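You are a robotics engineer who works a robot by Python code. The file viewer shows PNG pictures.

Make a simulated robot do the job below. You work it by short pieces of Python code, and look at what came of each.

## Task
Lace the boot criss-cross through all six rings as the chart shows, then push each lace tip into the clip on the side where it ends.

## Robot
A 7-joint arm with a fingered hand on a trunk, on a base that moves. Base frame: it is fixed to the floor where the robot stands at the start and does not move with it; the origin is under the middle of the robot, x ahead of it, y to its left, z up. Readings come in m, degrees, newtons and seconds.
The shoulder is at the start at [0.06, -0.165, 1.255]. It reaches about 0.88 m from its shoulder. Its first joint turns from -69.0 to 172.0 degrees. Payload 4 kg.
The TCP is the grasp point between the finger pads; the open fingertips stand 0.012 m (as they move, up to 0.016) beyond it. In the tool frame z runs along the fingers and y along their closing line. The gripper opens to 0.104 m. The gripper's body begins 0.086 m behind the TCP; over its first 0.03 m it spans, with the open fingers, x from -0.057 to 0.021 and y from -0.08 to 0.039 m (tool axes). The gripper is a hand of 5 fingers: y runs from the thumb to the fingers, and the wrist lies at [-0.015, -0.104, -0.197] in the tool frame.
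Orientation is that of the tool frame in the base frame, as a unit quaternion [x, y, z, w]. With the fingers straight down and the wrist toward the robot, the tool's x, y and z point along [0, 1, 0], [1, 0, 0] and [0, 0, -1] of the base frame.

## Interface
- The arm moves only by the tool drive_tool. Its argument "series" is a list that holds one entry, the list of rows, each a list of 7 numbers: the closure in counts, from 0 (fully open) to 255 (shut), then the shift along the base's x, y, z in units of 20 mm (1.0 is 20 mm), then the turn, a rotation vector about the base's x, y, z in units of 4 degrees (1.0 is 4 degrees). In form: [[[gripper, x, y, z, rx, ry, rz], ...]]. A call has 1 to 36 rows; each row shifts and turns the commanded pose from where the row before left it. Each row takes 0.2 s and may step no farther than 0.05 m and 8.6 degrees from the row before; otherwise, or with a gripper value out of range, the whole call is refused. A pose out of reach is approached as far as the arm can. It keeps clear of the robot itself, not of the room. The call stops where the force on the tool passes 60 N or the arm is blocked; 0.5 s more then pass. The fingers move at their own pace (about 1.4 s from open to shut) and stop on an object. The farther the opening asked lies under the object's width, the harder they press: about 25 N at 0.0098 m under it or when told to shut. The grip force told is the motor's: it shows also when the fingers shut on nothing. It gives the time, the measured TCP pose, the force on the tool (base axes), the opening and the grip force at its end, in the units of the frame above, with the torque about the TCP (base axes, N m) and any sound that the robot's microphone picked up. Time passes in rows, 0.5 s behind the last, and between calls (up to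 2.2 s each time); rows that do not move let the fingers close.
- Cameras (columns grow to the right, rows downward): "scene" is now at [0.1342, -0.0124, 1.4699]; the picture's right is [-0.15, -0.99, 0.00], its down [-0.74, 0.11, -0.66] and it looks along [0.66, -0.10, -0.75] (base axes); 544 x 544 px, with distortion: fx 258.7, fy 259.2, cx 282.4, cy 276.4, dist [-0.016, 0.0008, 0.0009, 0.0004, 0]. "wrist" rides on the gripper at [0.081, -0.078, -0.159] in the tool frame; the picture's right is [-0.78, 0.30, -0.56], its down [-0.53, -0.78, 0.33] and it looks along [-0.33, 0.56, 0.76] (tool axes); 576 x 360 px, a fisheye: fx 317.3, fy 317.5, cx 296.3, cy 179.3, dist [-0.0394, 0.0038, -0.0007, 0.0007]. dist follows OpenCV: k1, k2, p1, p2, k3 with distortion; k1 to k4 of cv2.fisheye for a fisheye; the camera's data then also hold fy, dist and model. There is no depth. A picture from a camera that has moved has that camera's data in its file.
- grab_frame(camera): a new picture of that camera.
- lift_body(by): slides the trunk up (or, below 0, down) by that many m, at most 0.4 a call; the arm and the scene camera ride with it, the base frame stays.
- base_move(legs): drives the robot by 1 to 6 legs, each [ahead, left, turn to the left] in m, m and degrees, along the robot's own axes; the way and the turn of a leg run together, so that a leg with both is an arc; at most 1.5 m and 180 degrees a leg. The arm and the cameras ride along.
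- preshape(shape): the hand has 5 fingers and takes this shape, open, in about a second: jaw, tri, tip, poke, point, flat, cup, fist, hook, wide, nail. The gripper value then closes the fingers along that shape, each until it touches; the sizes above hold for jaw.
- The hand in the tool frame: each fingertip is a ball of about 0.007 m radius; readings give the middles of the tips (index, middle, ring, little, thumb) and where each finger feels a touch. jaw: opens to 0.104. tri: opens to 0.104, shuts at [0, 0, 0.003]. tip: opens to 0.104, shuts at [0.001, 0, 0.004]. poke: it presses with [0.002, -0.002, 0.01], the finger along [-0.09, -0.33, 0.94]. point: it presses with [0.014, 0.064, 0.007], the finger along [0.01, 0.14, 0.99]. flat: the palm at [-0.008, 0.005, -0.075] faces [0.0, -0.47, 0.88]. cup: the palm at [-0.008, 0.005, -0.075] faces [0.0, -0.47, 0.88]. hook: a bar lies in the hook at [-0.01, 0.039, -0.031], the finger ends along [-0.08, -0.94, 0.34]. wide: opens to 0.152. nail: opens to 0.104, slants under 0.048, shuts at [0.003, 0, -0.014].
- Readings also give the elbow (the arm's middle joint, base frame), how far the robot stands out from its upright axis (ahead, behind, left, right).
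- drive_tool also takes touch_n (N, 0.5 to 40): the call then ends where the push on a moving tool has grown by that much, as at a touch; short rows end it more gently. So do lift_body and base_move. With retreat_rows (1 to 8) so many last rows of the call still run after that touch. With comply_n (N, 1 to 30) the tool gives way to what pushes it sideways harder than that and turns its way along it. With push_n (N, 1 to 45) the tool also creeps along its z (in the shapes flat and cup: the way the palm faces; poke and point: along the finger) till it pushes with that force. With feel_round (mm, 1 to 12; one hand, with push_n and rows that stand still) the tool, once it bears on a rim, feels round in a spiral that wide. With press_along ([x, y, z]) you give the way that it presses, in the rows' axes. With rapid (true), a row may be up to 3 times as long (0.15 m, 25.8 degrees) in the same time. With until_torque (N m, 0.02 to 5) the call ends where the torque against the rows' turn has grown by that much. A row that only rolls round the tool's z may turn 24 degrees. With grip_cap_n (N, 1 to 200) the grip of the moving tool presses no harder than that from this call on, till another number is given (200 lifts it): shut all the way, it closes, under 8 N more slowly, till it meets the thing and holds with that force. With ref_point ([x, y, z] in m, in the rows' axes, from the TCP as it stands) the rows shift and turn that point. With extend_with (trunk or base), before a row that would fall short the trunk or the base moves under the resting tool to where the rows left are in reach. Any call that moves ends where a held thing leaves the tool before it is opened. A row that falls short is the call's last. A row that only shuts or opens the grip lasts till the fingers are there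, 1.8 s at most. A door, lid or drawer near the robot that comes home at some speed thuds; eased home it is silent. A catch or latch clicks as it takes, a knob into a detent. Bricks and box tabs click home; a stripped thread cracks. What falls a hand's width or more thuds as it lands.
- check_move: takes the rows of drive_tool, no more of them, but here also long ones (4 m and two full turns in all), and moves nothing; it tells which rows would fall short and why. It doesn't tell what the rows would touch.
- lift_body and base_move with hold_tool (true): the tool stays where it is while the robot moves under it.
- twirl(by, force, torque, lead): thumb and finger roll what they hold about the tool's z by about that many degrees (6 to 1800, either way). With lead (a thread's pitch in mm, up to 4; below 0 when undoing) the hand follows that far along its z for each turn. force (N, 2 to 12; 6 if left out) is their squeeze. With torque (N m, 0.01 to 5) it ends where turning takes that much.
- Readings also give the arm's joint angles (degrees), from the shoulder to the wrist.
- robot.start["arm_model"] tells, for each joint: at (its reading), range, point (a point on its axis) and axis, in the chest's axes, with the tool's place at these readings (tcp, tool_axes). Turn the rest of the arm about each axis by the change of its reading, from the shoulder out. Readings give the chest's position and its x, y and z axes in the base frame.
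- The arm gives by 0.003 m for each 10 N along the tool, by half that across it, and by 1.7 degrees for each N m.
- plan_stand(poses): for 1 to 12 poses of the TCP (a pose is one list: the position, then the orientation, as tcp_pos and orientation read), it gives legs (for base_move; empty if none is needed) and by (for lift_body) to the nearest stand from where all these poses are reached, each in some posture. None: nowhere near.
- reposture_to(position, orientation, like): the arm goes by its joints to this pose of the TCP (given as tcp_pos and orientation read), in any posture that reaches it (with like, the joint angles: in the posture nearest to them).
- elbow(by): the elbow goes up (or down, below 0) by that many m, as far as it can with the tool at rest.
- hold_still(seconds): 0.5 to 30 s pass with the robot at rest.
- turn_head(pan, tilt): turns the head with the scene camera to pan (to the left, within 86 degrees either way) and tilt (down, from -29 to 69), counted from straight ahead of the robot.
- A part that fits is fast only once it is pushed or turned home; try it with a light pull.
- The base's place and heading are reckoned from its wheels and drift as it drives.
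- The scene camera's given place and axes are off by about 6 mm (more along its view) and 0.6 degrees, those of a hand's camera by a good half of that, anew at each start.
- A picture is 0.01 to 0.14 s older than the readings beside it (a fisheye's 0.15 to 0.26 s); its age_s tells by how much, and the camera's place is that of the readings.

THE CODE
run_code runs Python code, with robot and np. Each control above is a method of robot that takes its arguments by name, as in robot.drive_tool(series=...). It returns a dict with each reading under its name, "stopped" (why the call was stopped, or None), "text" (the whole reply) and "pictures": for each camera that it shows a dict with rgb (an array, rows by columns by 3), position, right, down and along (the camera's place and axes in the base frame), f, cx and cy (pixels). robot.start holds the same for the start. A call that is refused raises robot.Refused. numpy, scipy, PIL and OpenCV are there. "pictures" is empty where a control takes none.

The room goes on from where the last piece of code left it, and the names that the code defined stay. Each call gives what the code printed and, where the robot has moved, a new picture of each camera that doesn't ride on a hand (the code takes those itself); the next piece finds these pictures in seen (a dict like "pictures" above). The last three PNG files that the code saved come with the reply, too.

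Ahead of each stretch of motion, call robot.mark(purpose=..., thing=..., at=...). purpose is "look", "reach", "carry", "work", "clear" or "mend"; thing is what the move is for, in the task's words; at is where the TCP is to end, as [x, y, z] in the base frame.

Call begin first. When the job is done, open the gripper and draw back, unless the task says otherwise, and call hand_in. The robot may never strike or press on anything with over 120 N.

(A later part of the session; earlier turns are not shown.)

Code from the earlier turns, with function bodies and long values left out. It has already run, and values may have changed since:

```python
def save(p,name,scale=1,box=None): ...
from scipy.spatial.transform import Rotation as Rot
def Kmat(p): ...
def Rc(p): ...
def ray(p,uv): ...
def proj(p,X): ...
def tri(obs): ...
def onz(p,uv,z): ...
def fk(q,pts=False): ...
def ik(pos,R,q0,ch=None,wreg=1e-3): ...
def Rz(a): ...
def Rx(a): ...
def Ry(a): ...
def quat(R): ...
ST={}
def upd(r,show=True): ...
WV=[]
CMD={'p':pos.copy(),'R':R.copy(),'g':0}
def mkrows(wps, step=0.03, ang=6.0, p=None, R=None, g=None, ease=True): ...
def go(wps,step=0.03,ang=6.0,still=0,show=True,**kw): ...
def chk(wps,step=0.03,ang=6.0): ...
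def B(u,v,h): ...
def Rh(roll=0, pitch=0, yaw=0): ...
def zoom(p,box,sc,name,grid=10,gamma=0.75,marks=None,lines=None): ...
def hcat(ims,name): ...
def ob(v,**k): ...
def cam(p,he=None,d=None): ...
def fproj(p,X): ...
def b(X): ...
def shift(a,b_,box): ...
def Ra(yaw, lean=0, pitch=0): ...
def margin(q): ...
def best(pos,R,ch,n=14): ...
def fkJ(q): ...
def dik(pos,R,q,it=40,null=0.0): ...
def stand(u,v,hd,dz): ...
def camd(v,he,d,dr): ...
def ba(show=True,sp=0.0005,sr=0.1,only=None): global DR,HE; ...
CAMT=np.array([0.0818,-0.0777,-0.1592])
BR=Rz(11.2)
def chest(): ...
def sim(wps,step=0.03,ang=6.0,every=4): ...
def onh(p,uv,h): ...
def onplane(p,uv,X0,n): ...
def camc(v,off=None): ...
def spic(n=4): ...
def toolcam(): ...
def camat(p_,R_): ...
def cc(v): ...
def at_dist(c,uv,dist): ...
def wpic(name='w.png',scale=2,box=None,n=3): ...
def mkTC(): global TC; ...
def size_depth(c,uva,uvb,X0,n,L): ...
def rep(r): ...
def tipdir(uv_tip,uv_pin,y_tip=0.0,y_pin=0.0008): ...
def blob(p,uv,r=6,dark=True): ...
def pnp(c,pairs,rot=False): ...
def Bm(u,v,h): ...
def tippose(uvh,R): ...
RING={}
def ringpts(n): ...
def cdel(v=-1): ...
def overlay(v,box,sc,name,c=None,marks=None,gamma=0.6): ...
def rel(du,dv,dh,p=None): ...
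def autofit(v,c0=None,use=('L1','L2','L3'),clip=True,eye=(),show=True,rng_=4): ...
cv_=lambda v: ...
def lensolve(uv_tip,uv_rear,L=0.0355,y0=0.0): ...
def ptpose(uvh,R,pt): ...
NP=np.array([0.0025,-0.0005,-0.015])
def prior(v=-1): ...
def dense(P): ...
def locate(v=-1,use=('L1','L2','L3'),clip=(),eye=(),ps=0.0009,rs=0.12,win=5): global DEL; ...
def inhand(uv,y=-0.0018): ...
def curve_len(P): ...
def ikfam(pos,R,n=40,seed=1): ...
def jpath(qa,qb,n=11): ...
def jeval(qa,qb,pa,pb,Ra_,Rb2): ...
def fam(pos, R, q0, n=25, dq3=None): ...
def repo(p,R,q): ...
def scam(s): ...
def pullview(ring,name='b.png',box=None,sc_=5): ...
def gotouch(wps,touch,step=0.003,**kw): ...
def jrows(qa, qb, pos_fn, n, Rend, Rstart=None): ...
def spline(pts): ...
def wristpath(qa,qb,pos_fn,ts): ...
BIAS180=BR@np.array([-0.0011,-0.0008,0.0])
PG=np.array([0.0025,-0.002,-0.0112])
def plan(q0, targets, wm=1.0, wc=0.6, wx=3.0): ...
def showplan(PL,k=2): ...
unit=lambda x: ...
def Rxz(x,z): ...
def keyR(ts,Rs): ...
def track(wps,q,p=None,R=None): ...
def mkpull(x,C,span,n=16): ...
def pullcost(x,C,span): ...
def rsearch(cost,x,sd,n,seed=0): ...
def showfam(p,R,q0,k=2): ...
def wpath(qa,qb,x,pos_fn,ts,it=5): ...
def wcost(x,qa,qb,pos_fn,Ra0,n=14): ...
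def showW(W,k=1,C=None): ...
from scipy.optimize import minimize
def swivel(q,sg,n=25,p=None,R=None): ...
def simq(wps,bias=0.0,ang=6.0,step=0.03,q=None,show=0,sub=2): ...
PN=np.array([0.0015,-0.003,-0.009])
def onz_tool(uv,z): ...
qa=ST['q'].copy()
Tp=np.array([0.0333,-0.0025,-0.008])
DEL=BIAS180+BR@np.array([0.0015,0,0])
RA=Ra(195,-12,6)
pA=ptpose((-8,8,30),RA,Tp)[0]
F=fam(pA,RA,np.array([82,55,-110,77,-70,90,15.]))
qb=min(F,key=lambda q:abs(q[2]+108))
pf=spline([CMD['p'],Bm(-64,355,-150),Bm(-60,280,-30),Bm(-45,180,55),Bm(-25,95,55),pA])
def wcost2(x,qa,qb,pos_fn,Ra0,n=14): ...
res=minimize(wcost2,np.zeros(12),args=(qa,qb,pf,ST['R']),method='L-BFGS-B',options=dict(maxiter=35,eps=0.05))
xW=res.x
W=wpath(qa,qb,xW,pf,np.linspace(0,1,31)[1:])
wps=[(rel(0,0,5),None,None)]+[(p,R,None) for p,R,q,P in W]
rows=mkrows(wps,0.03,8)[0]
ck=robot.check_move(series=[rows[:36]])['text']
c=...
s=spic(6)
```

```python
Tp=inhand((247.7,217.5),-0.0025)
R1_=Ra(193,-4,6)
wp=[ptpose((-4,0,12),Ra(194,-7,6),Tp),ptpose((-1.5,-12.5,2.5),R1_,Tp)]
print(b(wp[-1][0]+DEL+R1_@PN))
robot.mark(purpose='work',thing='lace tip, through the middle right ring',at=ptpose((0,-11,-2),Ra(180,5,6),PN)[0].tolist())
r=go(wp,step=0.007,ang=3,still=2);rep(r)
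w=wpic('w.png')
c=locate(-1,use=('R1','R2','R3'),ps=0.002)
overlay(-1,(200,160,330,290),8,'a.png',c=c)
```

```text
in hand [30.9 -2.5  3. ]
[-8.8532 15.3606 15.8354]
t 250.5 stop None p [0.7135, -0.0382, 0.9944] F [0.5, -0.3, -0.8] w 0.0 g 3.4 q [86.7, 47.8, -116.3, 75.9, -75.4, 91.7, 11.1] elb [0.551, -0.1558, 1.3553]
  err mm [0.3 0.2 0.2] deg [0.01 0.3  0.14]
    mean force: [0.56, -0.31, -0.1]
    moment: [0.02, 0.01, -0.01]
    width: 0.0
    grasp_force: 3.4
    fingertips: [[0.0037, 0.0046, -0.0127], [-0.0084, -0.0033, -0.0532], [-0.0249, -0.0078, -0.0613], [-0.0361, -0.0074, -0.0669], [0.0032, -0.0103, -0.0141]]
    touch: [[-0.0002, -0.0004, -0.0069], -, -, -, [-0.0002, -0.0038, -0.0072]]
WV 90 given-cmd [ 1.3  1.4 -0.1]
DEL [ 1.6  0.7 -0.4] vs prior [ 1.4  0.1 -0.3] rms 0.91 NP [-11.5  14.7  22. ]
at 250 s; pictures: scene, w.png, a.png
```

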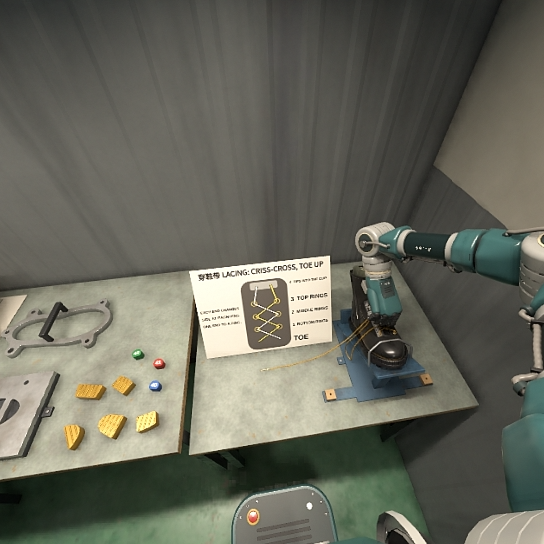

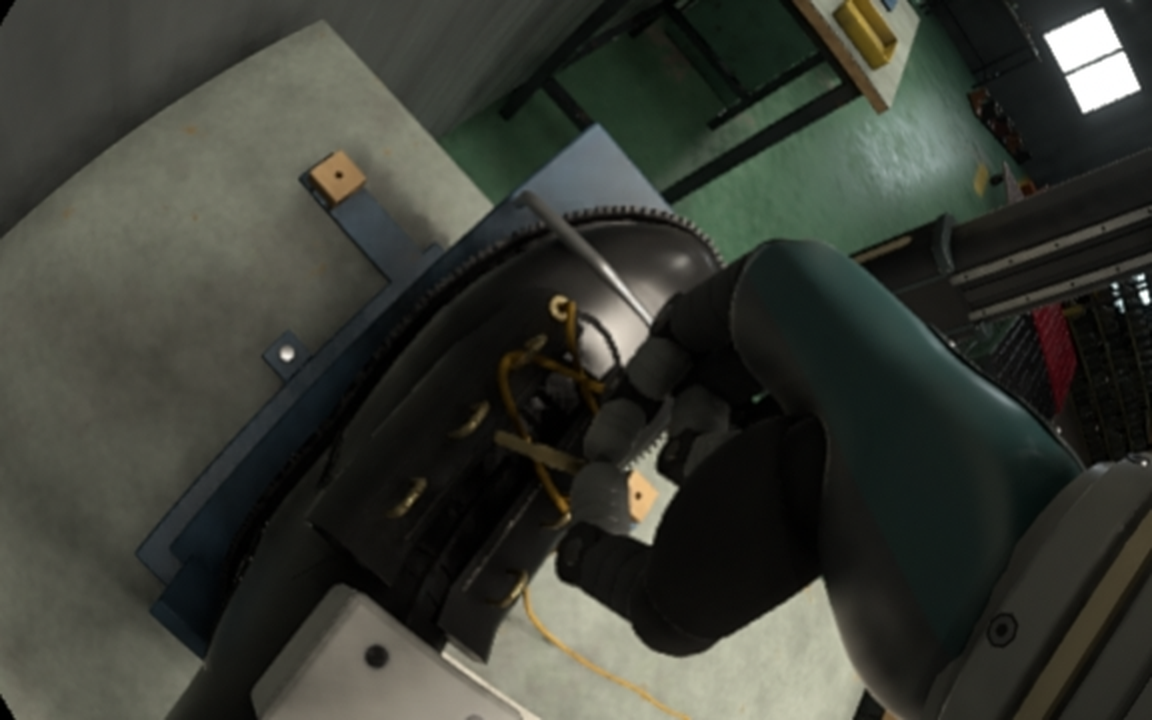

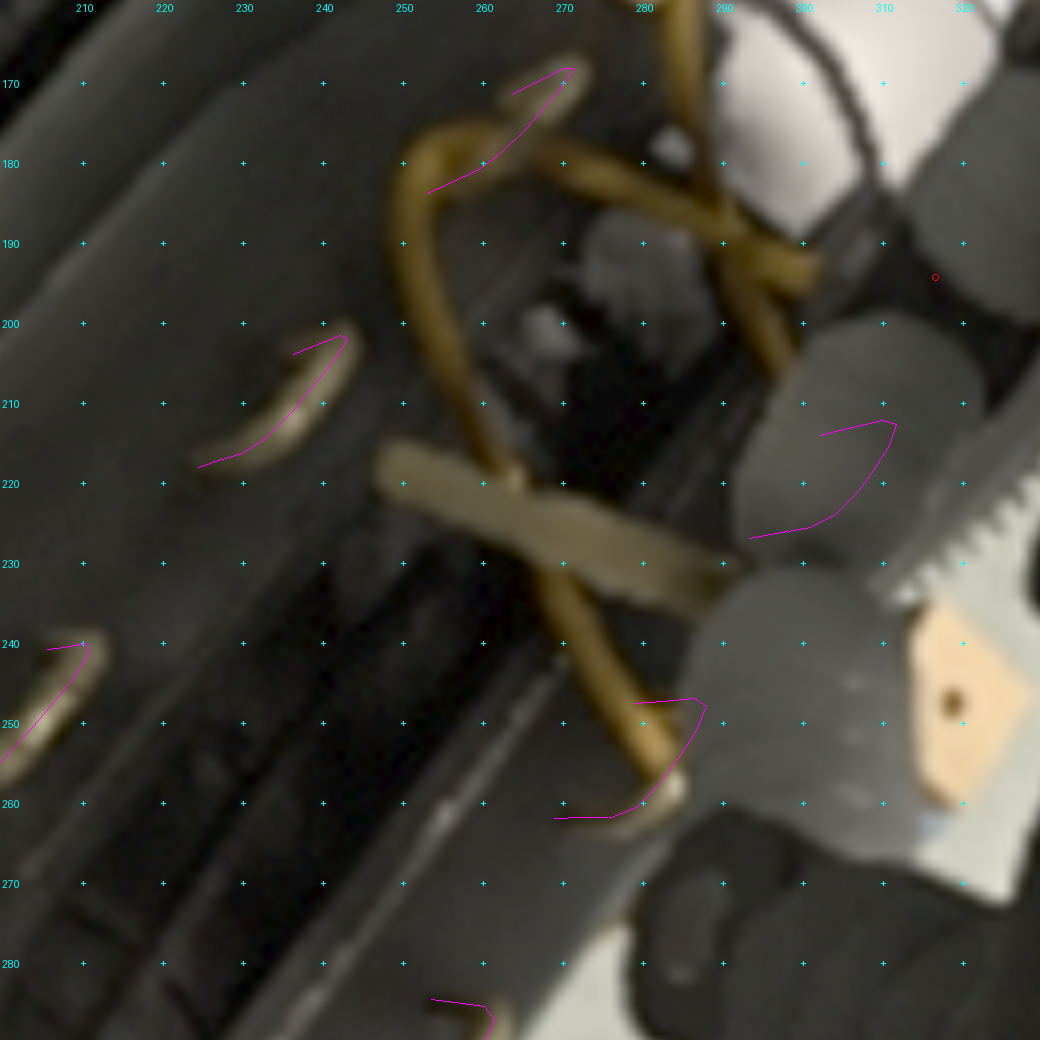

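```python
Tp=inhand((247.0,217.8),-0.0025);print(b(CMD['p']+DEL+ST['R']@Tp))
wp=[ptpose((-0.6,-16,0.6),R1_,Tp),ptpose((0,-20,-0.5),R1_,Tp),ptpose((0.7,-25.5,-1.8),Ra(192,-3,6),Tp)]
r=go(wp,step=0.003,ang=3,still=2);rep(r)
w=wpic(None,n=6)
c=locate(-1,use=('R1','R2','R3'),ps=0.002)
I1=overlay(-1,(220,180,310,270),6,None,c=c);I2=zoom(w,(230,195,280,245),11,None,gamma=0.45,grid=10);hcat([I1,I2],'a.png')
print(b(CMD['p']+DEL+ST['R']@Tp))
```

```text
in hand [30.9 -2.5  3.9]
[ -1.3575 -11.198    2.0098]
t 252.1 stop None p [0.7203, -0.0521, 0.9894] F [-0.2, -1.6, -0.2] w 0.0 g 3.3 q [86.1, 48.0, -116.5, 73.8, -76.0, 91.5, 10.2] elb [0.5517, -0.1569, 1.349]
  err mm [ 1.8 -0.4 -0.4] deg [0.04 0.29 0.2 ]
    mean force: [-0.13, -0.02, -0.12]
    moment: [0.06, -0.01, -0.01]
    width: 0.0
    grasp_force: 3.3
    fingertips: [[0.0037, 0.0046, -0.0127], [-0.0084, -0.0033, -0.0532], [-0.0249, -0.0078, -0.0613], [-0.0361, -0.0074, -0.0669], [0.0032, -0.0103, -0.0141]]
    touch: [[-0.0001, 0.0001, -0.0073], -, -, -, [0.0003, -0.0047, -0.0062]]
WV 91 given-cmd [ 1.6  0.7 -0.8]
DEL [ 1.7  0.3 -0.1] vs prior [1.3 0.3 0.7] rms 0.18 NP [-8.8  0.4 17.9]
[  0.9255 -25.8945  -1.6138]
at 252 s; pictures: scene, a.png
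```

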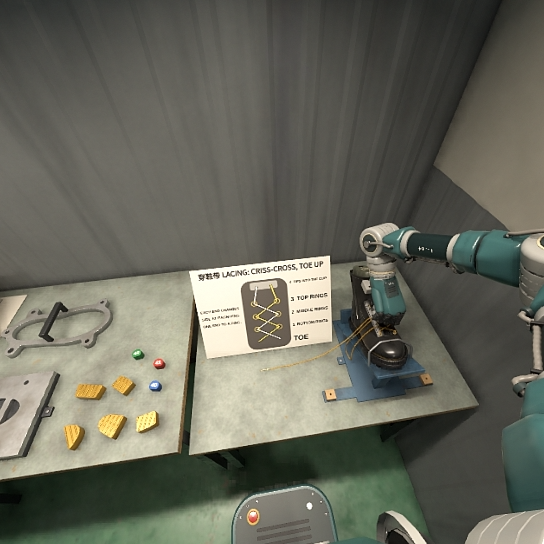

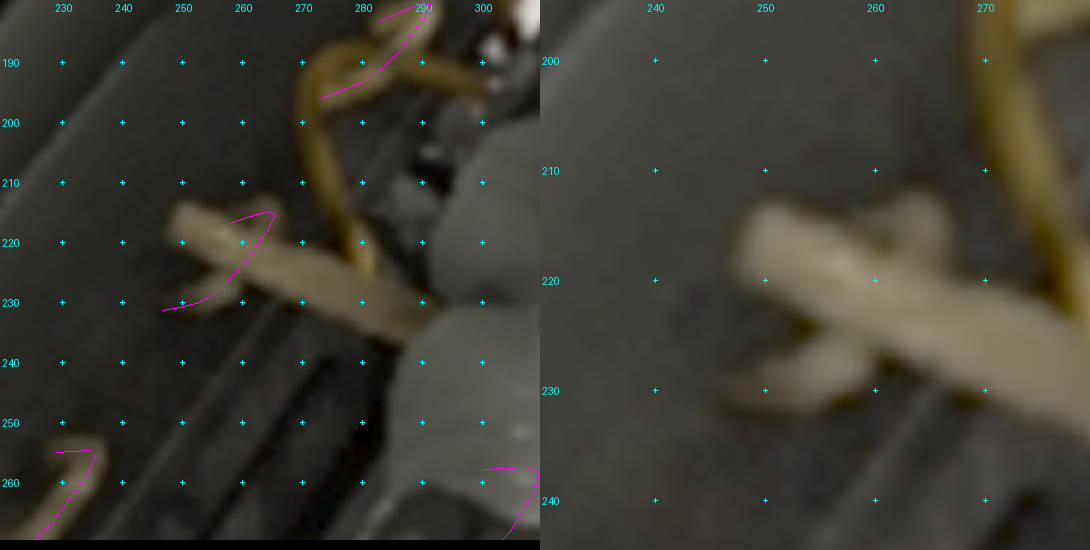

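```python
w=wpic(None,n=24)
def zc(w,box,sc,lo=10,hi=130,name=None):
    p=dict(w);p['rgb']=np.clip((w['rgb'].astype(float)-lo)/(hi-lo)*255,0,255).astype(np.uint8);return zoom(p,box,sc,name,gamma=1.0,grid=10)
I1=zc(w,(238,200,298,245),12);I2=zc(WV[90],(218,195,298,245),9)
hcat([I1,I2],'a.png')
for i in range(40,54):
    p=WV[i];print(i,np.round(b(p['tcp']),1),np.round(p['R'][:,0]@BR,2))
s=spic(8);zoom(s,(365,295,405,335),18,'b.png',gamma=0.6,grid=10,lines=[proj(scam(s),RING['R2'])],marks=[proj(scam(s),CMD['p']+DEL+ST['R']@inhand((248.2,216.7),y)) for y in (-0.0025,-0.008)])
```

```text
WV 92 given-cmd [ 1.6  0.7 -0.8]
40 [ -50.4  321.7 -162.6] [0. 1. 0.]
41 [-149.9  155.8 -164.6] [-0.17 -0.   -0.98]
42 [-120.9  151.1 -171.8] [-0.17 -0.   -0.98]
43 [-121.4  151.8 -171. ] [-0.18  0.   -0.98]
44 [-119.   152.  -110.1] [-0.18 -0.   -0.98]
45 [-44.9  18.6  50.9] [ 0.04 -0.97 -0.25]
46 [-34.2  16.6   6.5] [ 0.04 -0.95 -0.3 ]
47 [-35.6   5.3   0.6] [ 0.03 -0.97 -0.23]
48 [-36.3  -9.7  -9.6] [ 0.   -1.    0.04]
49 [-32.4 -28.2  -7.7] [-0.   -1.    0.02]
50 [-33.6 -28.7 -15.1] [ 0. -1.  0.]
51 [-33.8 -28.2 -14.9] [ 0. -1. -0.]
52 [-34.1 -69.6  -3.9] [-0.02 -0.99  0.14]
53 [ 112.  -136.8  392.1] [ 0.23 -0.5   0.83]
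in hand [31.2 -2.5  1.7]
in hand [ 35.1  -8.  -10.1]
at 252 s; pictures: a.png, b.png
```

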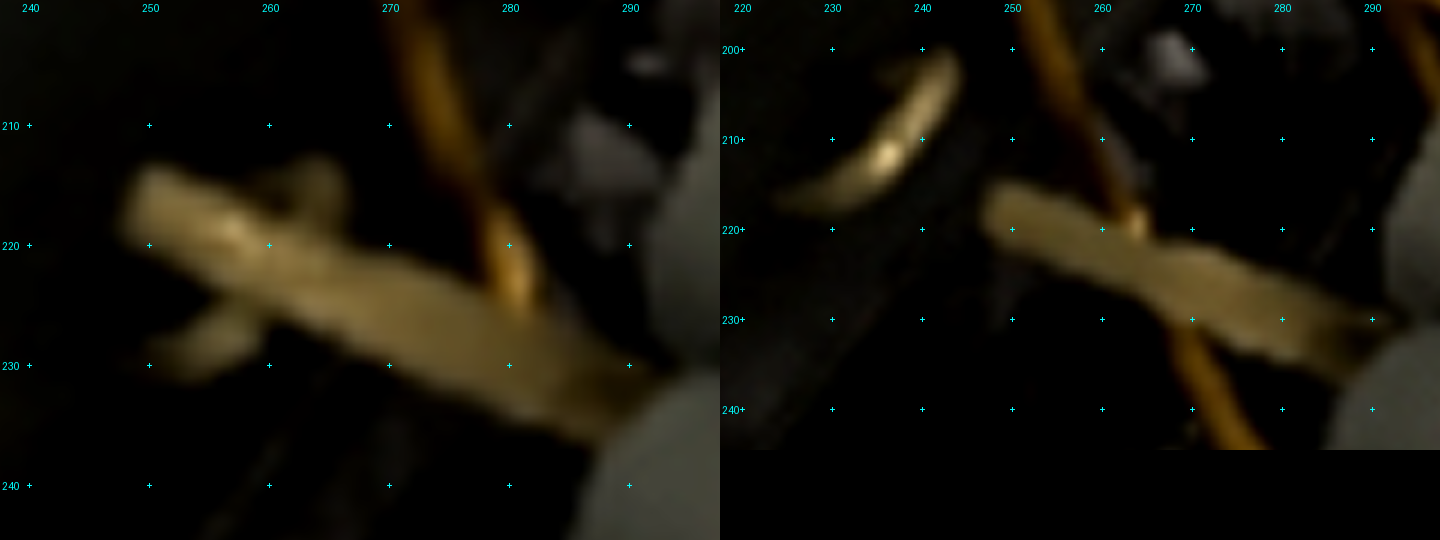

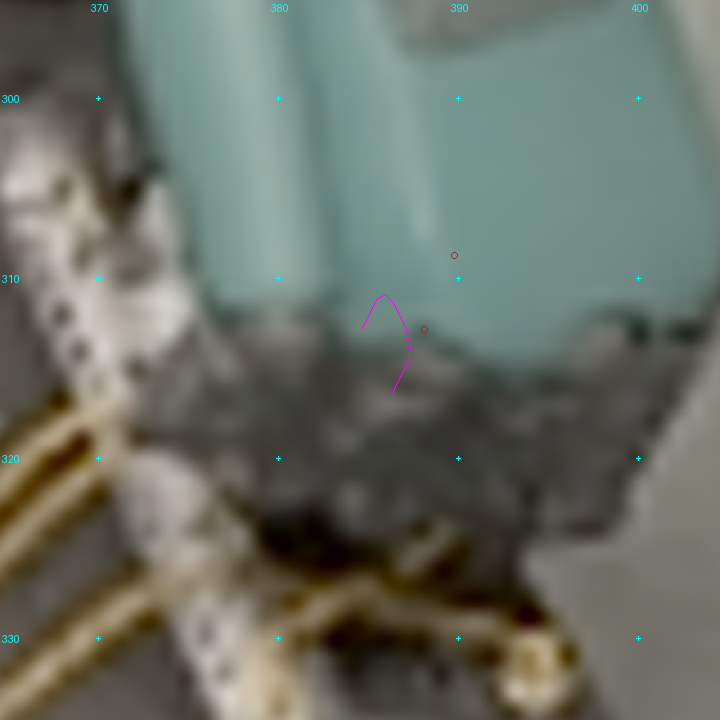

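```python
I1=zc(WV[47],(238,195,298,245),11,hi=160);I2=zc(WV[92],(238,195,298,245),11,lo=20,hi=100)
hcat([I1,I2],'a.png')
np.set_printoptions(linewidth=200)
g=WV[92]['rgb'].astype(int)
print(g[210:233,250:270,0]);print((g[210:233,250:270,0]-g[210:233,250:270,2]))
```

```text
[[10 10  9  9 10  9  8  8  8  8  8  8  7  5  5  4  5  6  6  6]
 [10 10  9  9 10  9  8  8  8  8  8  7  7  6  5  5  5  6  6  6]
 [10 10  9  9  9  8  8  8  7  8  7  7 10 13 14 11  7  6  6  7]
 [20 20 17 13  9  8  8  8  8  9 10 12 19 25 29 24 15  7  6  7]
 [43 46 39 27 18 14 11 10 13 17 20 22 27 33 38 35 24 10  7  8]
 [56 61 57 49 42 36 30 22 19 21 23 25 30 36 41 40 29 14  8  8]
 [60 66 67 66 63 58 50 39 31 25 21 21 29 36 40 39 30 16  9  9]
 [60 66 68 68 69 66 63 61 51 39 28 24 31 39 38 36 27 16 10  9]
 [55 61 64 67 72 76 80 85 72 57 46 43 45 45 40 34 24 13  9  8]
 [48 53 57 62 69 75 82 91 83 72 65 63 59 53 46 38 26 15  9  8]
 [36 41 47 54 59 63 67 75 83 82 75 74 68 61 58 50 38 26 19 16]
 [18 24 34 46 53 59 64 69 77 77 73 75 73 70 68 60 52 45 40 38]
 [ 8 13 20 30 41 53 63 67 70 70 69 72 71 69 69 64 59 56 55 54]
 [ 7  7  8 13 24 39 52 60 62 63 65 67 67 67 67 64 63 62 62 61]
 [ 7  6  5  5  9 19 32 44 49 54 59 63 68 72 72 70 69 67 66 65]
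 [ 6  6  6  6 10 22 35 43 44 45 46 50 60 70 73 72 71 70 68 66]
 [ 6  7  8 13 25 37 46 48 45 38 31 32 42 54 63 64 65 68 68 65]
 [10 13 16 25 39 49 54 54 48 35 18 11 16 27 40 44 52 62 64 64]
 [18 23 28 35 44 51 55 56 49 33 12  4  4  8 17 23 34 49 55 59]
 [18 22 28 35 42 46 47 43 34 21  7  4  4  4  6 13 21 29 36 42]
 [17 20 24 30 35 36 32 24 15  8  5  5  4  5  9 12 13 10 13 19]
 [14 16 19 24 25 21 12  6  4  4  5  5  5  8 13 12  8  5  4  6]
 [ 7  8 10 12 12  9  4  3  4  4  5  6  7 10 12  9  6  4  4  6]]
[[ 2  3  2  2  2  2  2  2  2  2  2  2  3  2  2  2  2  2  1  2]
 [ 3  3  2  2  3  2  2  2  2  2  2  3  3  4  3  3  2  2  2  2]
 [ 4  5  4  3  3  2  2  2  2  3  3  4  5  6  7  7  4  3  2  2]
 [ 8  9  9  8  6  5  4  4  4  4  6  7  9 11 12 11  8  4  2  2]
 [15 17 17 14 12 10  8  7  7  8  9 10 12 15 17 15 11  6  3  3]
 [21 24 24 23 20 17 15 13 11 12 12 13 15 18 20 18 14  8  4  2]
 [25 28 29 29 27 25 22 20 18 16 15 15 17 19 21 20 16  9  4  3]
 [27 31 32 32 32 31 30 29 26 22 19 19 19 20 21 19 14  9  4  3]
 [25 29 31 33 34 35 35 34 32 29 25 24 23 23 22 19 14  8  4  2]
 [22 25 28 31 33 35 36 38 36 34 32 30 28 26 24 21 15 10  6  5]
 [16 19 23 27 30 33 35 37 37 36 35 34 32 30 28 24 19 15 12 10]
 [10 13 17 22 25 28 31 34 36 36 35 35 35 33 31 28 26 22 19 18]
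 [ 5  8 12 15 19 23 27 30 32 34 34 35 35 34 33 32 29 27 26 25]
 [ 3  4  6 10 12 17 21 26 29 30 31 33 34 34 34 33 32 32 31 30]
 [ 3  3  3  5  9 13 18 23 25 27 28 29 32 33 34 34 34 33 32 33]
 [ 2  3  4  5  8 13 18 21 23 24 23 24 26 29 31 32 33 34 33 33]
 [ 3  4  5  8 12 16 20 22 22 20 18 18 20 22 25 28 29 31 32 32]
 [ 4  6  8 11 15 19 22 22 21 16 12 10 11 13 16 20 24 26 28 30]
 [ 7  9 12 15 18 21 22 21 18 13  8  4  4  6  9 12 15 20 23 26]
 [ 9 10 14 16 18 19 19 17 13  8  5  3  3  3  4  7  9 13 17 20]
 [10 11 13 14 15 16 15 11  8  5  2  2  1  2  3  4  6  6 10 12]
 [ 8  9 10 11 12 11  8  6  4  2  2  1  1  2  2  3  3  4  4  6]
 [ 5  6  6  7  6  6  4  3  2  1  1  2  2  3  3  2  2  1  2  3]]
at 252 s; pictures: a.png
```

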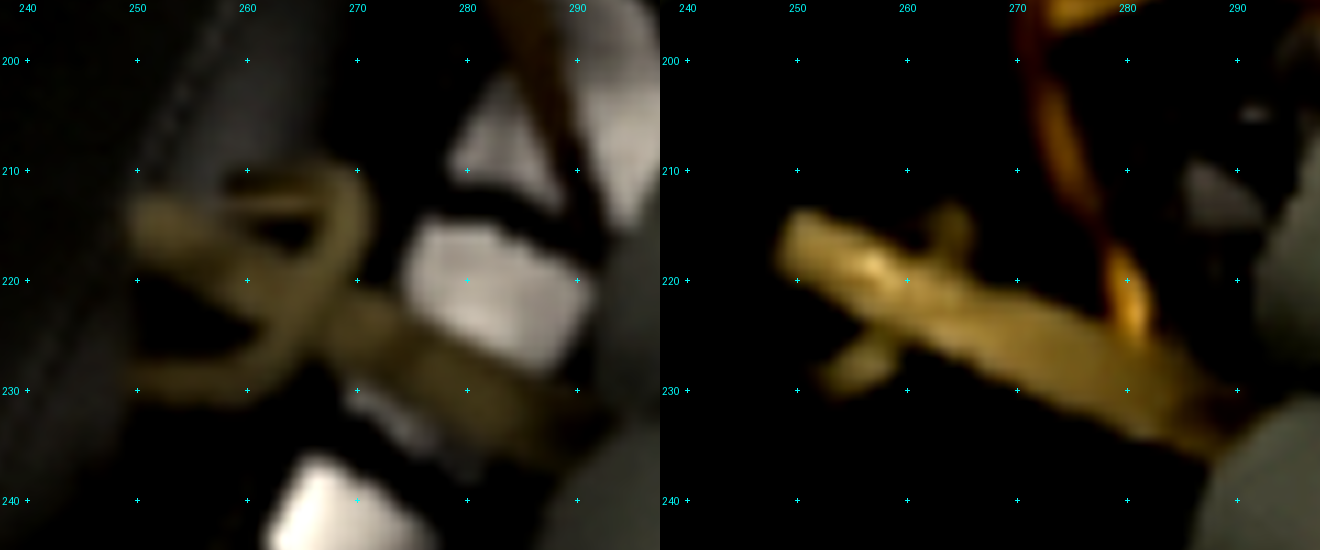

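```python
c=WV[91]['c']
for h in (9.5,11): X=onh(c,(260.5,221.7),h);print(b(X),ST['R'].T@(X-CMD['p']-DEL)*1000)
for y in (-0.006,-0.007,-0.008): T_=inhand((248.2,216.7),y);print(b(CMD['p']+DEL+ST['R']@T_))
Tp=inhand((247.6,217.2),-0.007)
R1_=Ra(185,-20,6)
wp=[ptpose((5,-16,12),Ra(190,-8,6),Tp),ptpose((1,-11.5,8),Ra(187,-16,6),Tp),ptpose((-1,-12.5,2.5),R1_,Tp)]
print(b(wp[-1][0]+DEL+R1_@PN));sim(wp,step=0.005,ang=3,every=3)
```

```text
[  1.6323 -21.2922   9.5   ] [26.2228 -5.2463 -6.8692]
[  2.2949 -21.7582  11.    ] [26.7707 -5.939  -8.3273]
in hand [33.7 -6.  -5.8]
[  4.0605 -28.3346   8.2649]
in hand [34.4 -7.  -7.9]
[  4.9932 -28.9166  10.4715]
in hand [ 35.1  -8.  -10.1]
[  5.9259 -29.4986  12.6781]
in hand [34.2 -7.  -7. ]
[-8.9394 17.1192 14.8343]
2 e0.0000 [  85   48 -115   72  -72   92    8] tcp [-9. 17.  9.] elb [-195.  -72.  362.] wr [ 74.  23. 216.] cam [ 69. -71. 164.]
5 e0.0000 [  83   50 -112   69  -66   92    2] tcp [-12.  22.  10.] elb [-202.  -79.  356.] wr [ 76.  -5. 214.] cam [ 66. -90. 149.]
7 e0.0000 [  82   51 -111   67  -63   93   -1] tcp [-13.  21.   7.] elb [-206.  -82.  350.] wr [ 75. -23. 208.] cam [  62. -103.  137.]
at 252 s; pictures: none, as the robot has not moved
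```

```python
Tp=np.array([0.034,-0.0066,-0.0068])
wp=[ptpose((3.5,-17,11.5),Ra(190,-8,6),Tp),ptpose((0.5,-12,7),Ra(187,-16,6),Tp),ptpose((-1,-13.5,2.0),R1_,Tp)]
robot.mark(purpose='mend',thing='lace tip, which passed over the middle right ring',at=wp[-1][0].tolist())
r=go(wp,step=0.005,ang=3,still=2);rep(r)
w=wpic(None,n=6)
c=locate(-1,use=('R1','R2','R3'),ps=0.002)
I1=overlay(-1,(210,170,310,270),6,None,c=c);I2=zc(w,(220,195,280,245),11);hcat([I1,I2],'a.png')
print(b(CMD['p']+DEL+ST['R']@Tp))
```

```text
t 255.0 stop None p [0.7129, -0.0383, 0.9943] F [0.0, 0.7, 0.6] w 0.0 g 2.7 q [81.8, 50.9, -110.3, 66.9, -63.3, 93.1, -1.2] elb [0.5411, -0.1723, 1.3361]
  err mm [ 0.1 -2.3  1.3] deg [-0.04  0.4   0.17]
    mean force: [-0.07, 0.04, -0.15]
    moment: [0.0, 0.04, -0.03]
    width: 0.0
    grasp_force: 2.7
    fingertips: [[0.0037, 0.0046, -0.0127], [-0.0084, -0.0033, -0.0532], [-0.0249, -0.0078, -0.0613], [-0.0361, -0.0074, -0.0669], [0.0032, -0.0103, -0.0141]]
    touch: [[-0.0001, -0.0001, -0.0065], -, -, -, [-0.0005, -0.0041, -0.0065]]
WV 93 given-cmd [ 0.8 -0.1  0.4]
DEL [1.1 0.2 1.6] vs prior [1.4 1.1 1.2] rms 0.08 NP [-11.8  12.6  21.2]
[ -1.5242 -13.5599   3.6261]
at 255 s; pictures: scene, a.png
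```

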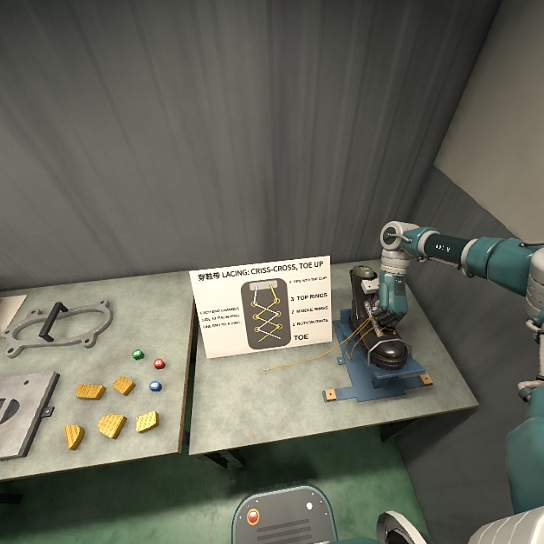

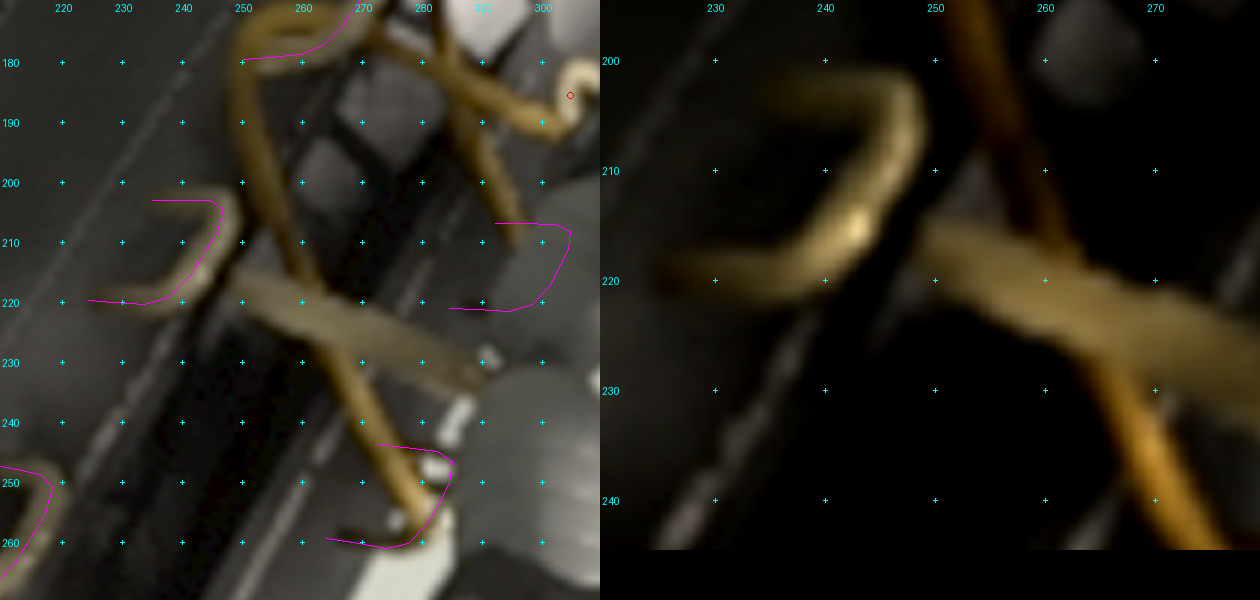

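```python
wp=[ptpose((-0.8,-16,0),R1_,Tp),ptpose((-0.4,-20,-1.6),R1_,Tp),ptpose((0.6,-26,-3.0),Ra(185,-18,6),Tp)]
robot.mark(purpose='work',thing='lace tip, through the middle right ring',at=ptpose((0,-11,-2),Ra(180,0,6),PN)[0].tolist())
r=go(wp,step=0.003,ang=3,still=2);rep(r)
w=wpic(None,n=8)
c=locate(-1,use=('R1','R2','R3'),ps=0.002)
I1=overlay(-1,(220,170,320,270),6,None,c=c);I2=zc(w,(235,195,295,245),11);hcat([I1,I2],'a.png')
print(b(CMD['p']+DEL+ST['R']@Tp),b(CMD['p']+DEL+ST['R']@PN))
```

```text
t 257.0 stop None p [0.7175, -0.0484, 0.9862] F [0.6, -0.2, 0.9] w 0.0 g 2.8 q [81.2, 50.2, -110.8, 65.0, -64.7, 92.8, -1.4] elb [0.5435, -0.1715, 1.3372]
  err mm [ 0.1 -0.9  1.1] deg [-0.2   0.38 -0.04]
    mean force: [0.16, -0.16, 0.03]
    moment: [-0.01, 0.0, -0.01]
    width: 0.0
    grasp_force: 2.8
    fingertips: [[0.0037, 0.0046, -0.0127], [-0.0084, -0.0033, -0.0532], [-0.0249, -0.0078, -0.0613], [-0.0361, -0.0074, -0.0669], [0.0032, -0.0103, -0.0141]]
    touch: [[0.0003, -0.0007, -0.0068], -, -, -, [0.0004, -0.0033, -0.0076]]
WV 94 given-cmd [0.  0.6 0.5]
DEL [1.8 0.2 1.1] vs prior [2.9 0.4 0.6] rms 0.21 NP [-8.9  0.8 13.1]
[  1.2597 -26.0324  -3.4473] [-6.0945  3.7967  7.9627]
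at 257 s; pictures: scene, a.png
```

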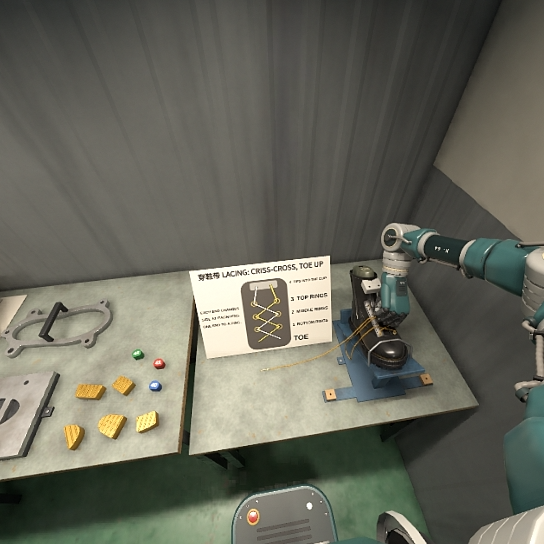

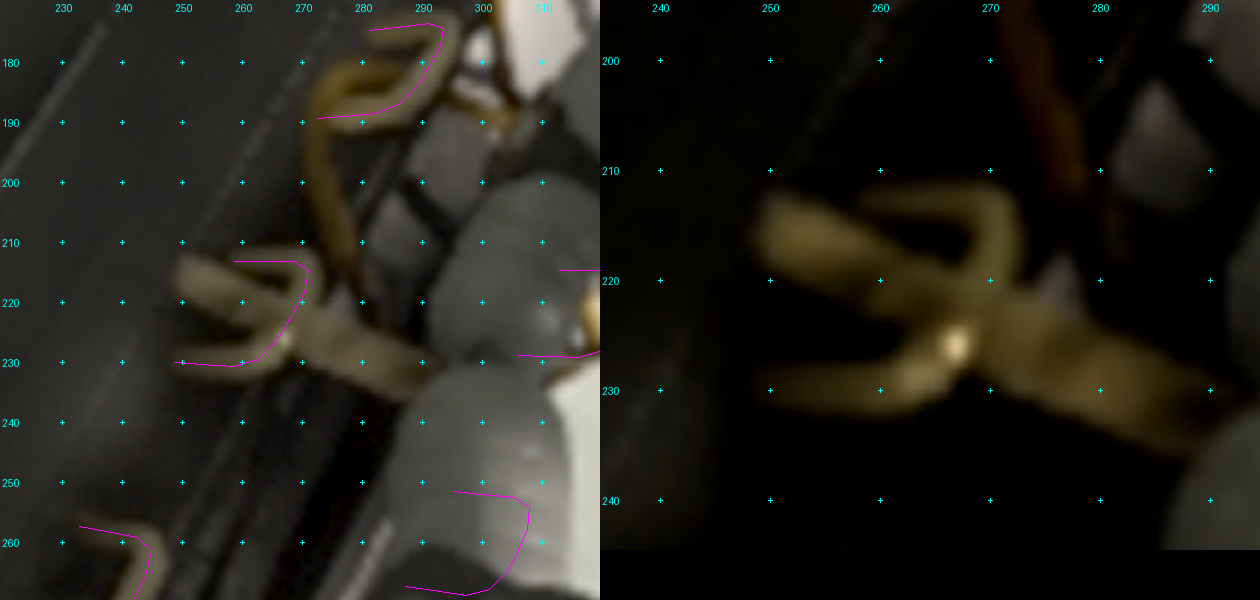

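```python
PN=np.array([0.0005,-0.0022,-0.008])
print(b(CMD['p']+DEL+ST['R']@PN))
wp=[ptpose((-4.3,-0.5,4.0),Ra(183,-12,6),PN),ptpose((-2.0,-5,0.5),Ra(181,-5,5),PN)]
r=go(wp,step=0.003,ang=3)
r=gotouch([ptpose((-1.0,-11.5,-1.2),Ra(179,0,4),PN)],2.8,step=0.002);rep(r)
w=wpic('w.png',n=5)
c=locate(-1,use=('R1','R3'),ps=0.002)
overlay(-1,(235,180,345,290),9,'a.png',c=c)
print(b(CMD['p']+DEL+ST['R']@PN),[np.round(b(CMD['p']+DEL+ST['R']@np.array(r['fingertips'][i])),1) for i in (0,4)])
```

```text
[-6.9336  4.9813  7.233 ]
t 258.6 stop None p [0.7253, -0.0584, 0.9792] F [0.2, -0.4, -0.2] w 0.0 g 2.5 q [83.5, 47.2, -115.7, 65.6, -68.6, 90.9, 11.2] elb [0.5503, -0.1562, 1.3404]
  err mm [ 0.6 -0.5  1.3] deg [0.04 0.56 0.06]
t 260.1 stop stopped in row 4: the force on the tool changed by as much as was asked; the commanded pose now lies on the row's line, as far along as the tool got p [0.7264, -0.0632, 0.9777] F [-1.5, 2.5, 0.7] w 0.0 g 3.0 q [83.6, 45.9, -116.7, 64.8, -69.6, 91.4, 15.4] elb [0.5554, -0.1472, 1.3444]
    moment: [0.0, -0.01, -0.05]
    width: 0.0
    grasp_force: 3.0
    fingertips: [[0.0049, 0.005, -0.0128], [-0.0078, -0.0026, -0.054], [-0.0249, -0.0078, -0.0613], [-0.0361, -0.0074, -0.0669], [0.0026, -0.0086, -0.0153]]
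    touch: [[0.0029, 0.0011, -0.0093], -, -, -, [0.002, -0.0049, -0.0081]]
WV 95 given-cmd [1.6 2.1 1. ]
DEL [ 1.5  1.2 -0. ] vs prior [ 1.  -0.1 -1. ] rms 0.17 NP [ -3.7 -10.6   5. ]
[-1.5587 -8.4808 -1.8654] [array([ -9.1, -12.8,   2.4]), array([  4.3, -10.8,   5.8])]
at 260 s; pictures: scene, w.png, a.png
```

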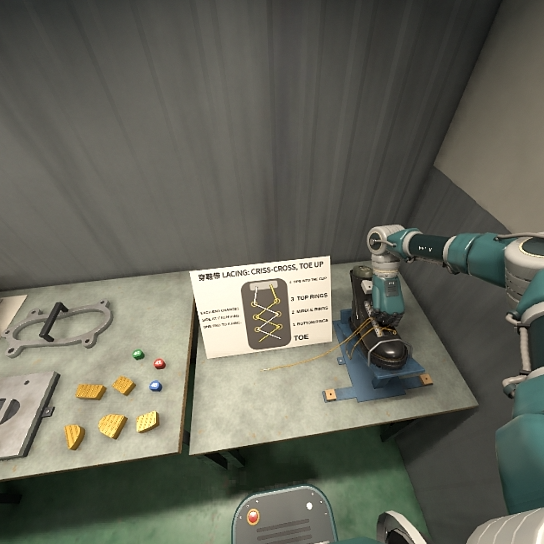

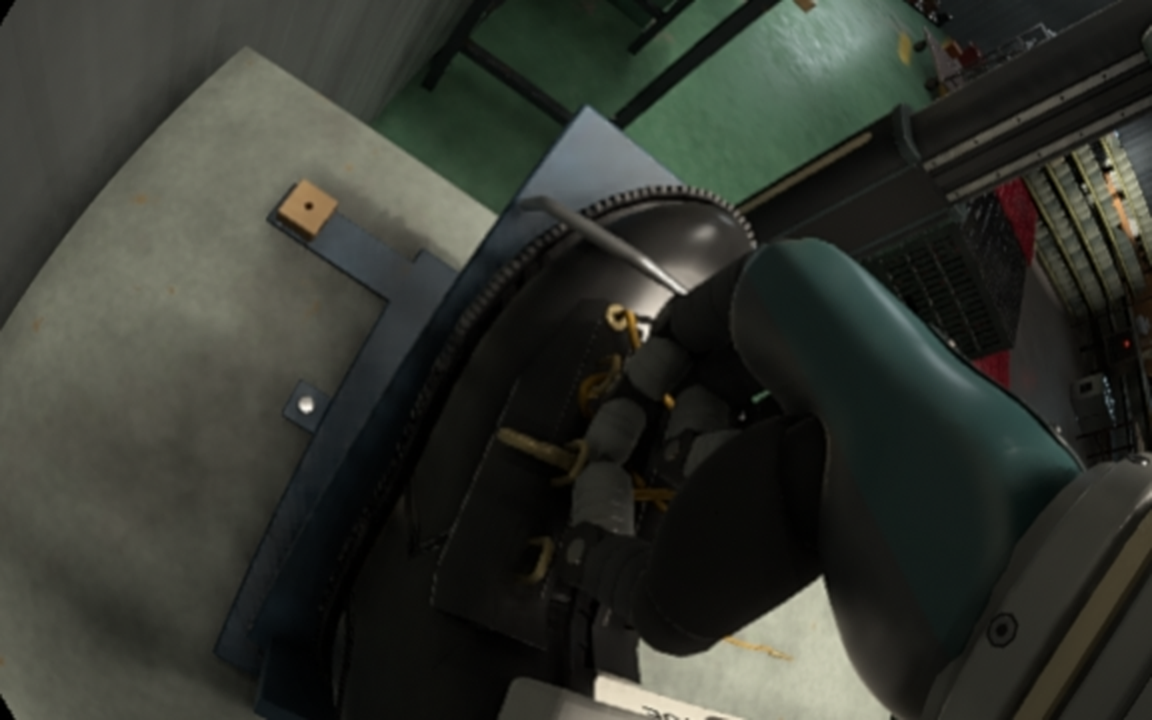

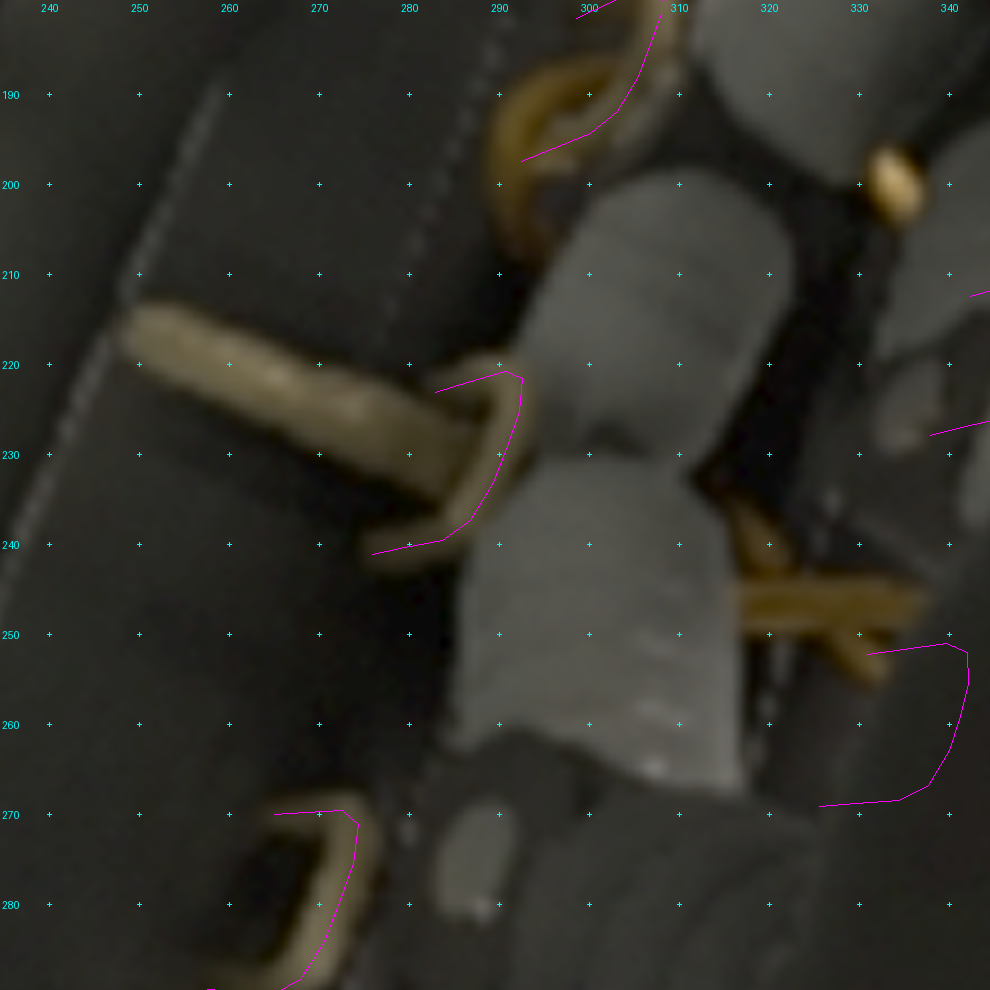

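```python
if Rot.from_matrix(CMD['R']@ST['R'].T).magnitude()>0.01: CMD['R']=ST['R'].copy()
RO=Ra(180,-8,5)
robot.mark(purpose='reach',thing='lace tip on the outer side of the middle right ring',at=ptpose((0.5,-29,-4.5),RO,PG)[0].tolist())
r=go([(rel(0.5,0.8,-0.8),None,None),(None,None,226)],still=3);rep(r)
w=wpic(None,n=5);c0=locate(-1,use=('R2','R3'),ps=0.002);I1=overlay(-1,(235,180,345,290),6,None,c=c0)
r=go([ptpose((-2.5,-10,16),Ra(180,-1,5),NP),ptpose((-2,-20,19.5),Ra(180,-4,5),NP),ptpose((-1.5,-29.5,16),Ra(180,-7,5),NP),ptpose((-1.5,-31,8),RO,NP)],step=0.008,ang=4,still=2);rep(r)
w=wpic('w.png',n=5)
c=locate(-1,use=(),ps=0.002)
I2=overlay(-1,(255,150,365,290),6,None,c=c,marks=[fproj(c,CMD['p']+DEL+ST['R']@PG)[0]]);hcat([I1,I2],'a.png')
```

```text
t 262.2 stop None p [0.7273, -0.0617, 0.9766] F [-0.7, -0.9, -0.4] w 0.0133 g 0.2 q [83.4, 45.9, -116.5, 64.7, -69.5, 91.4, 14.7] elb [0.5584, -0.1473, 1.3404]
  err mm [0.7 0.1 0.7] deg [0.47 0.04 0.41]
    mean force: [-0.17, 0.3, -0.03]
    moment: [-0.01, 0.01, -0.01]
    width: 0.0133
    grasp_force: 0.2
    fingertips: [[0.0037, 0.0144, -0.0141], [-0.0086, -0.0036, -0.0479], [-0.0251, -0.0068, -0.0564], [-0.0368, -0.0077, -0.0616], [0.0021, -0.0142, -0.0151]]
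WV 96 given-cmd [ 0.8  0.8 -0.1]
DEL [ 1.3  0.7 -0.1] vs prior [1.7 0.7 0. ] rms 0.16 NP [ -3.4 -10.4   4.1]
t 264.2 stop None p [0.7333, -0.0802, 0.9808] F [0.0, -1.0, 0.5] w 0.0136 g 0.1 q [82.4, 48.9, -114.2, 61.4, -67.3, 91.7, 4.9] elb [0.5463, -0.1605, 1.3403]
  err mm [ 0.9 -0.3  0.6] deg [ 0.35 -0.34  0.25]
    mean force: [-0.41, 0.29, 0.11]
    moment: [0.04, -0.01, 0.0]
    width: 0.0136
    grasp_force: 0.1
    fingertips: [[0.0037, 0.0144, -0.0141], [-0.0086, -0.0036, -0.0479], [-0.0251, -0.0068, -0.0564], [-0.0368, -0.0077, -0.0616], [0.0021, -0.0142, -0.0151]]
WV 97 given-cmd [2.3 0.7 1. ]
DEL [ 1.2 -0.1  1. ] vs prior [0. 0. 0.] rms 0.00 NP [ -1.7 -31.9   9. ]
at 264 s; pictures: scene, w.png, a.png
```

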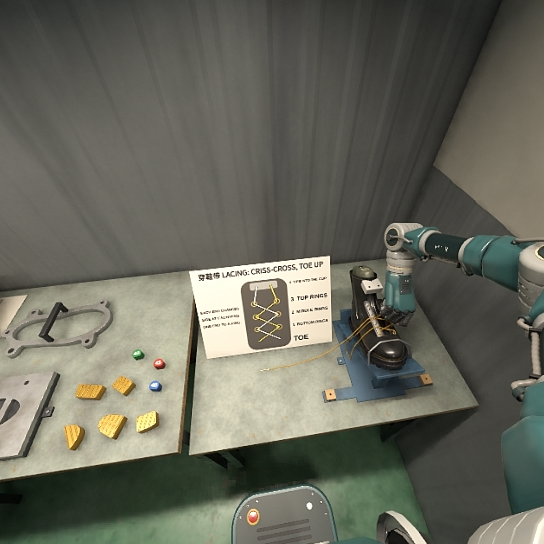

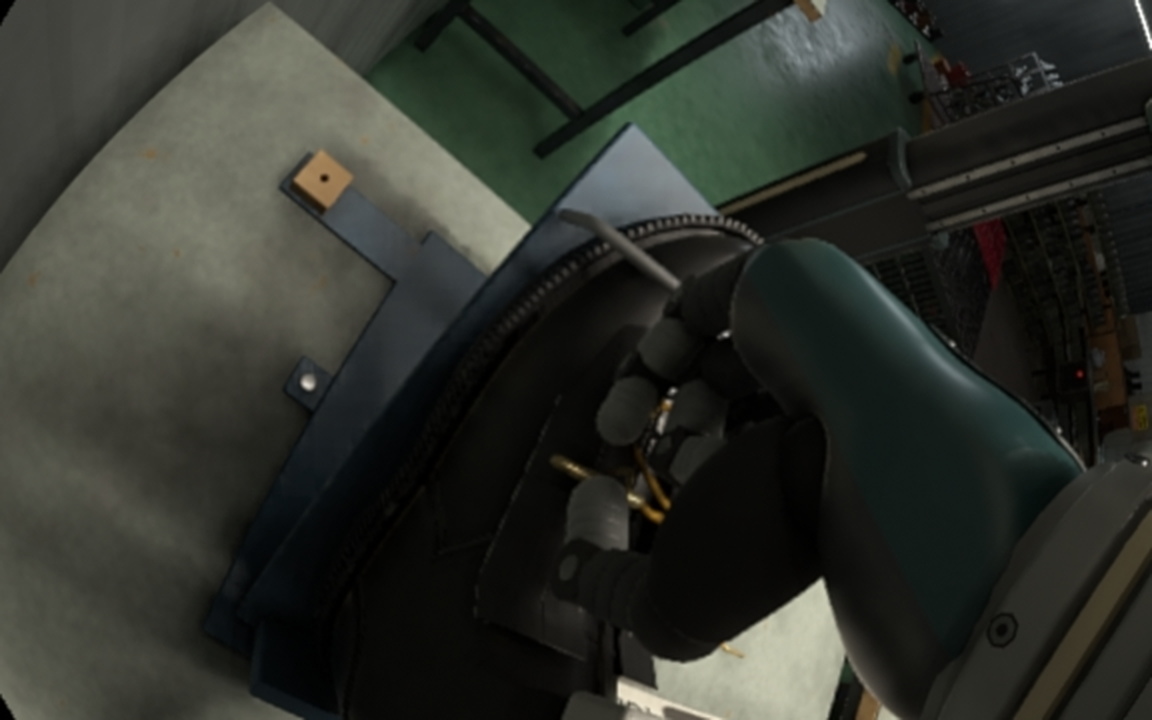

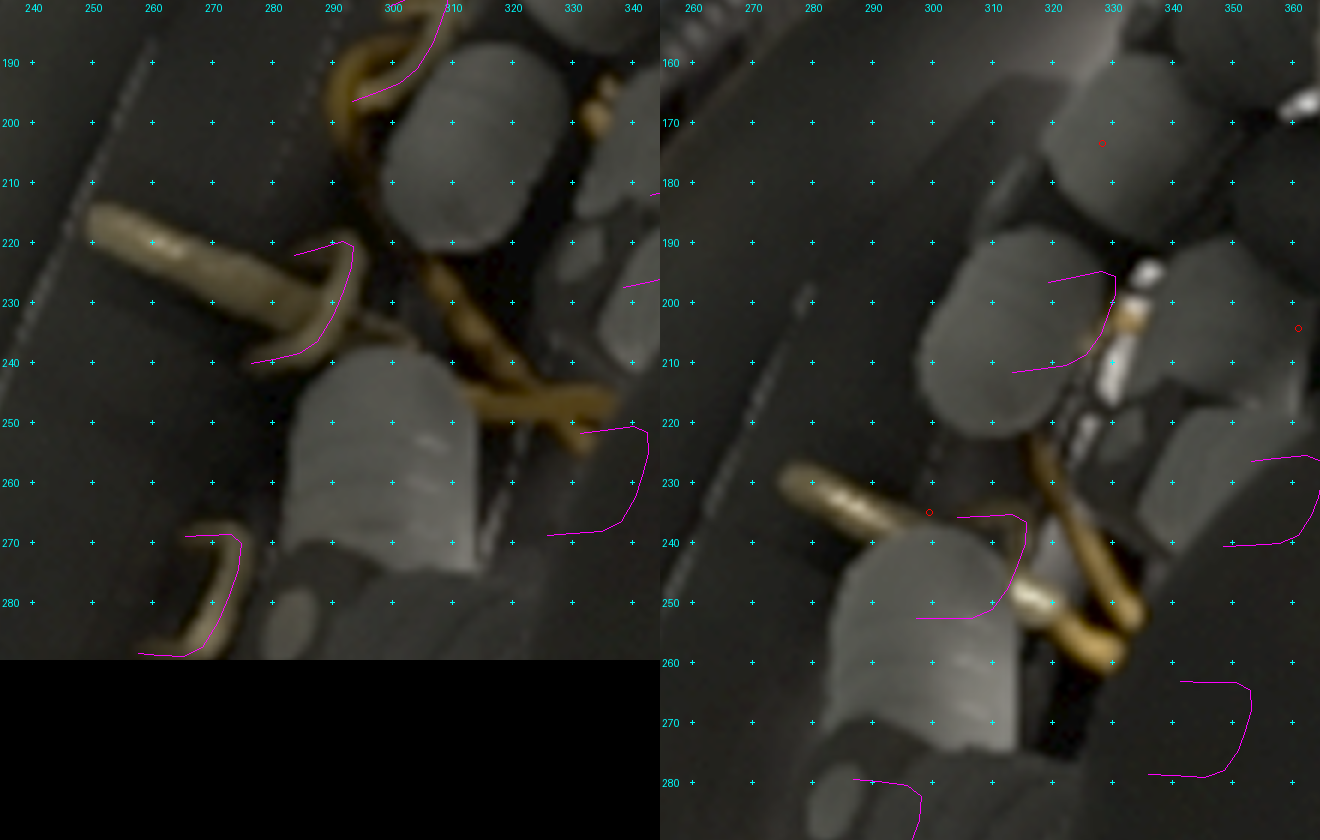

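```python
c=locate(-1,use=(),eye=[(RING['R2'][3],(314.5,236))],ps=0.0015)
X,e=tri([(c0,np.array([249.5,216.3])),(c,np.array([275.3,229]))]);print(b(X),e)
for h in (-10,-7,-4): print(h,np.round(b(onh(c0,(249.5,216.3),h)),1),np.round(b(onh(c,(275.3,229),h)),1),np.round(b(onh(c0,(275,226.5),h+2)),1),np.round(b(onh(c,(293,236.5),h+2)),1))
```

```text
DEL [1.3 0.5 1.4] vs prior [0.1 0.6 0.4] rms 0.03 NP [ -1.6 -31.3   9.4]
[  1.7483 -40.9562  -4.7783] [array([ 0.3, -0.5]), array([-0.3,  0.4])]
-10 [  0.  -39.2 -10. ] [ -0.7 -37.8 -10. ] [ -1.9 -22.9  -8. ] [ -2.6 -25.   -8. ]
-7 [  1.2 -40.2  -7. ] [  0.5 -39.6  -7. ] [ -0.7 -24.3  -5. ] [ -1.3 -27.1  -5. ]
-4 [  2.4 -41.2  -4. ] [  1.7 -41.4  -4. ] [  0.5 -25.6  -2. ] [ -0.  -29.1  -2. ]
at 264 s; pictures: none, as the robot has not moved
```

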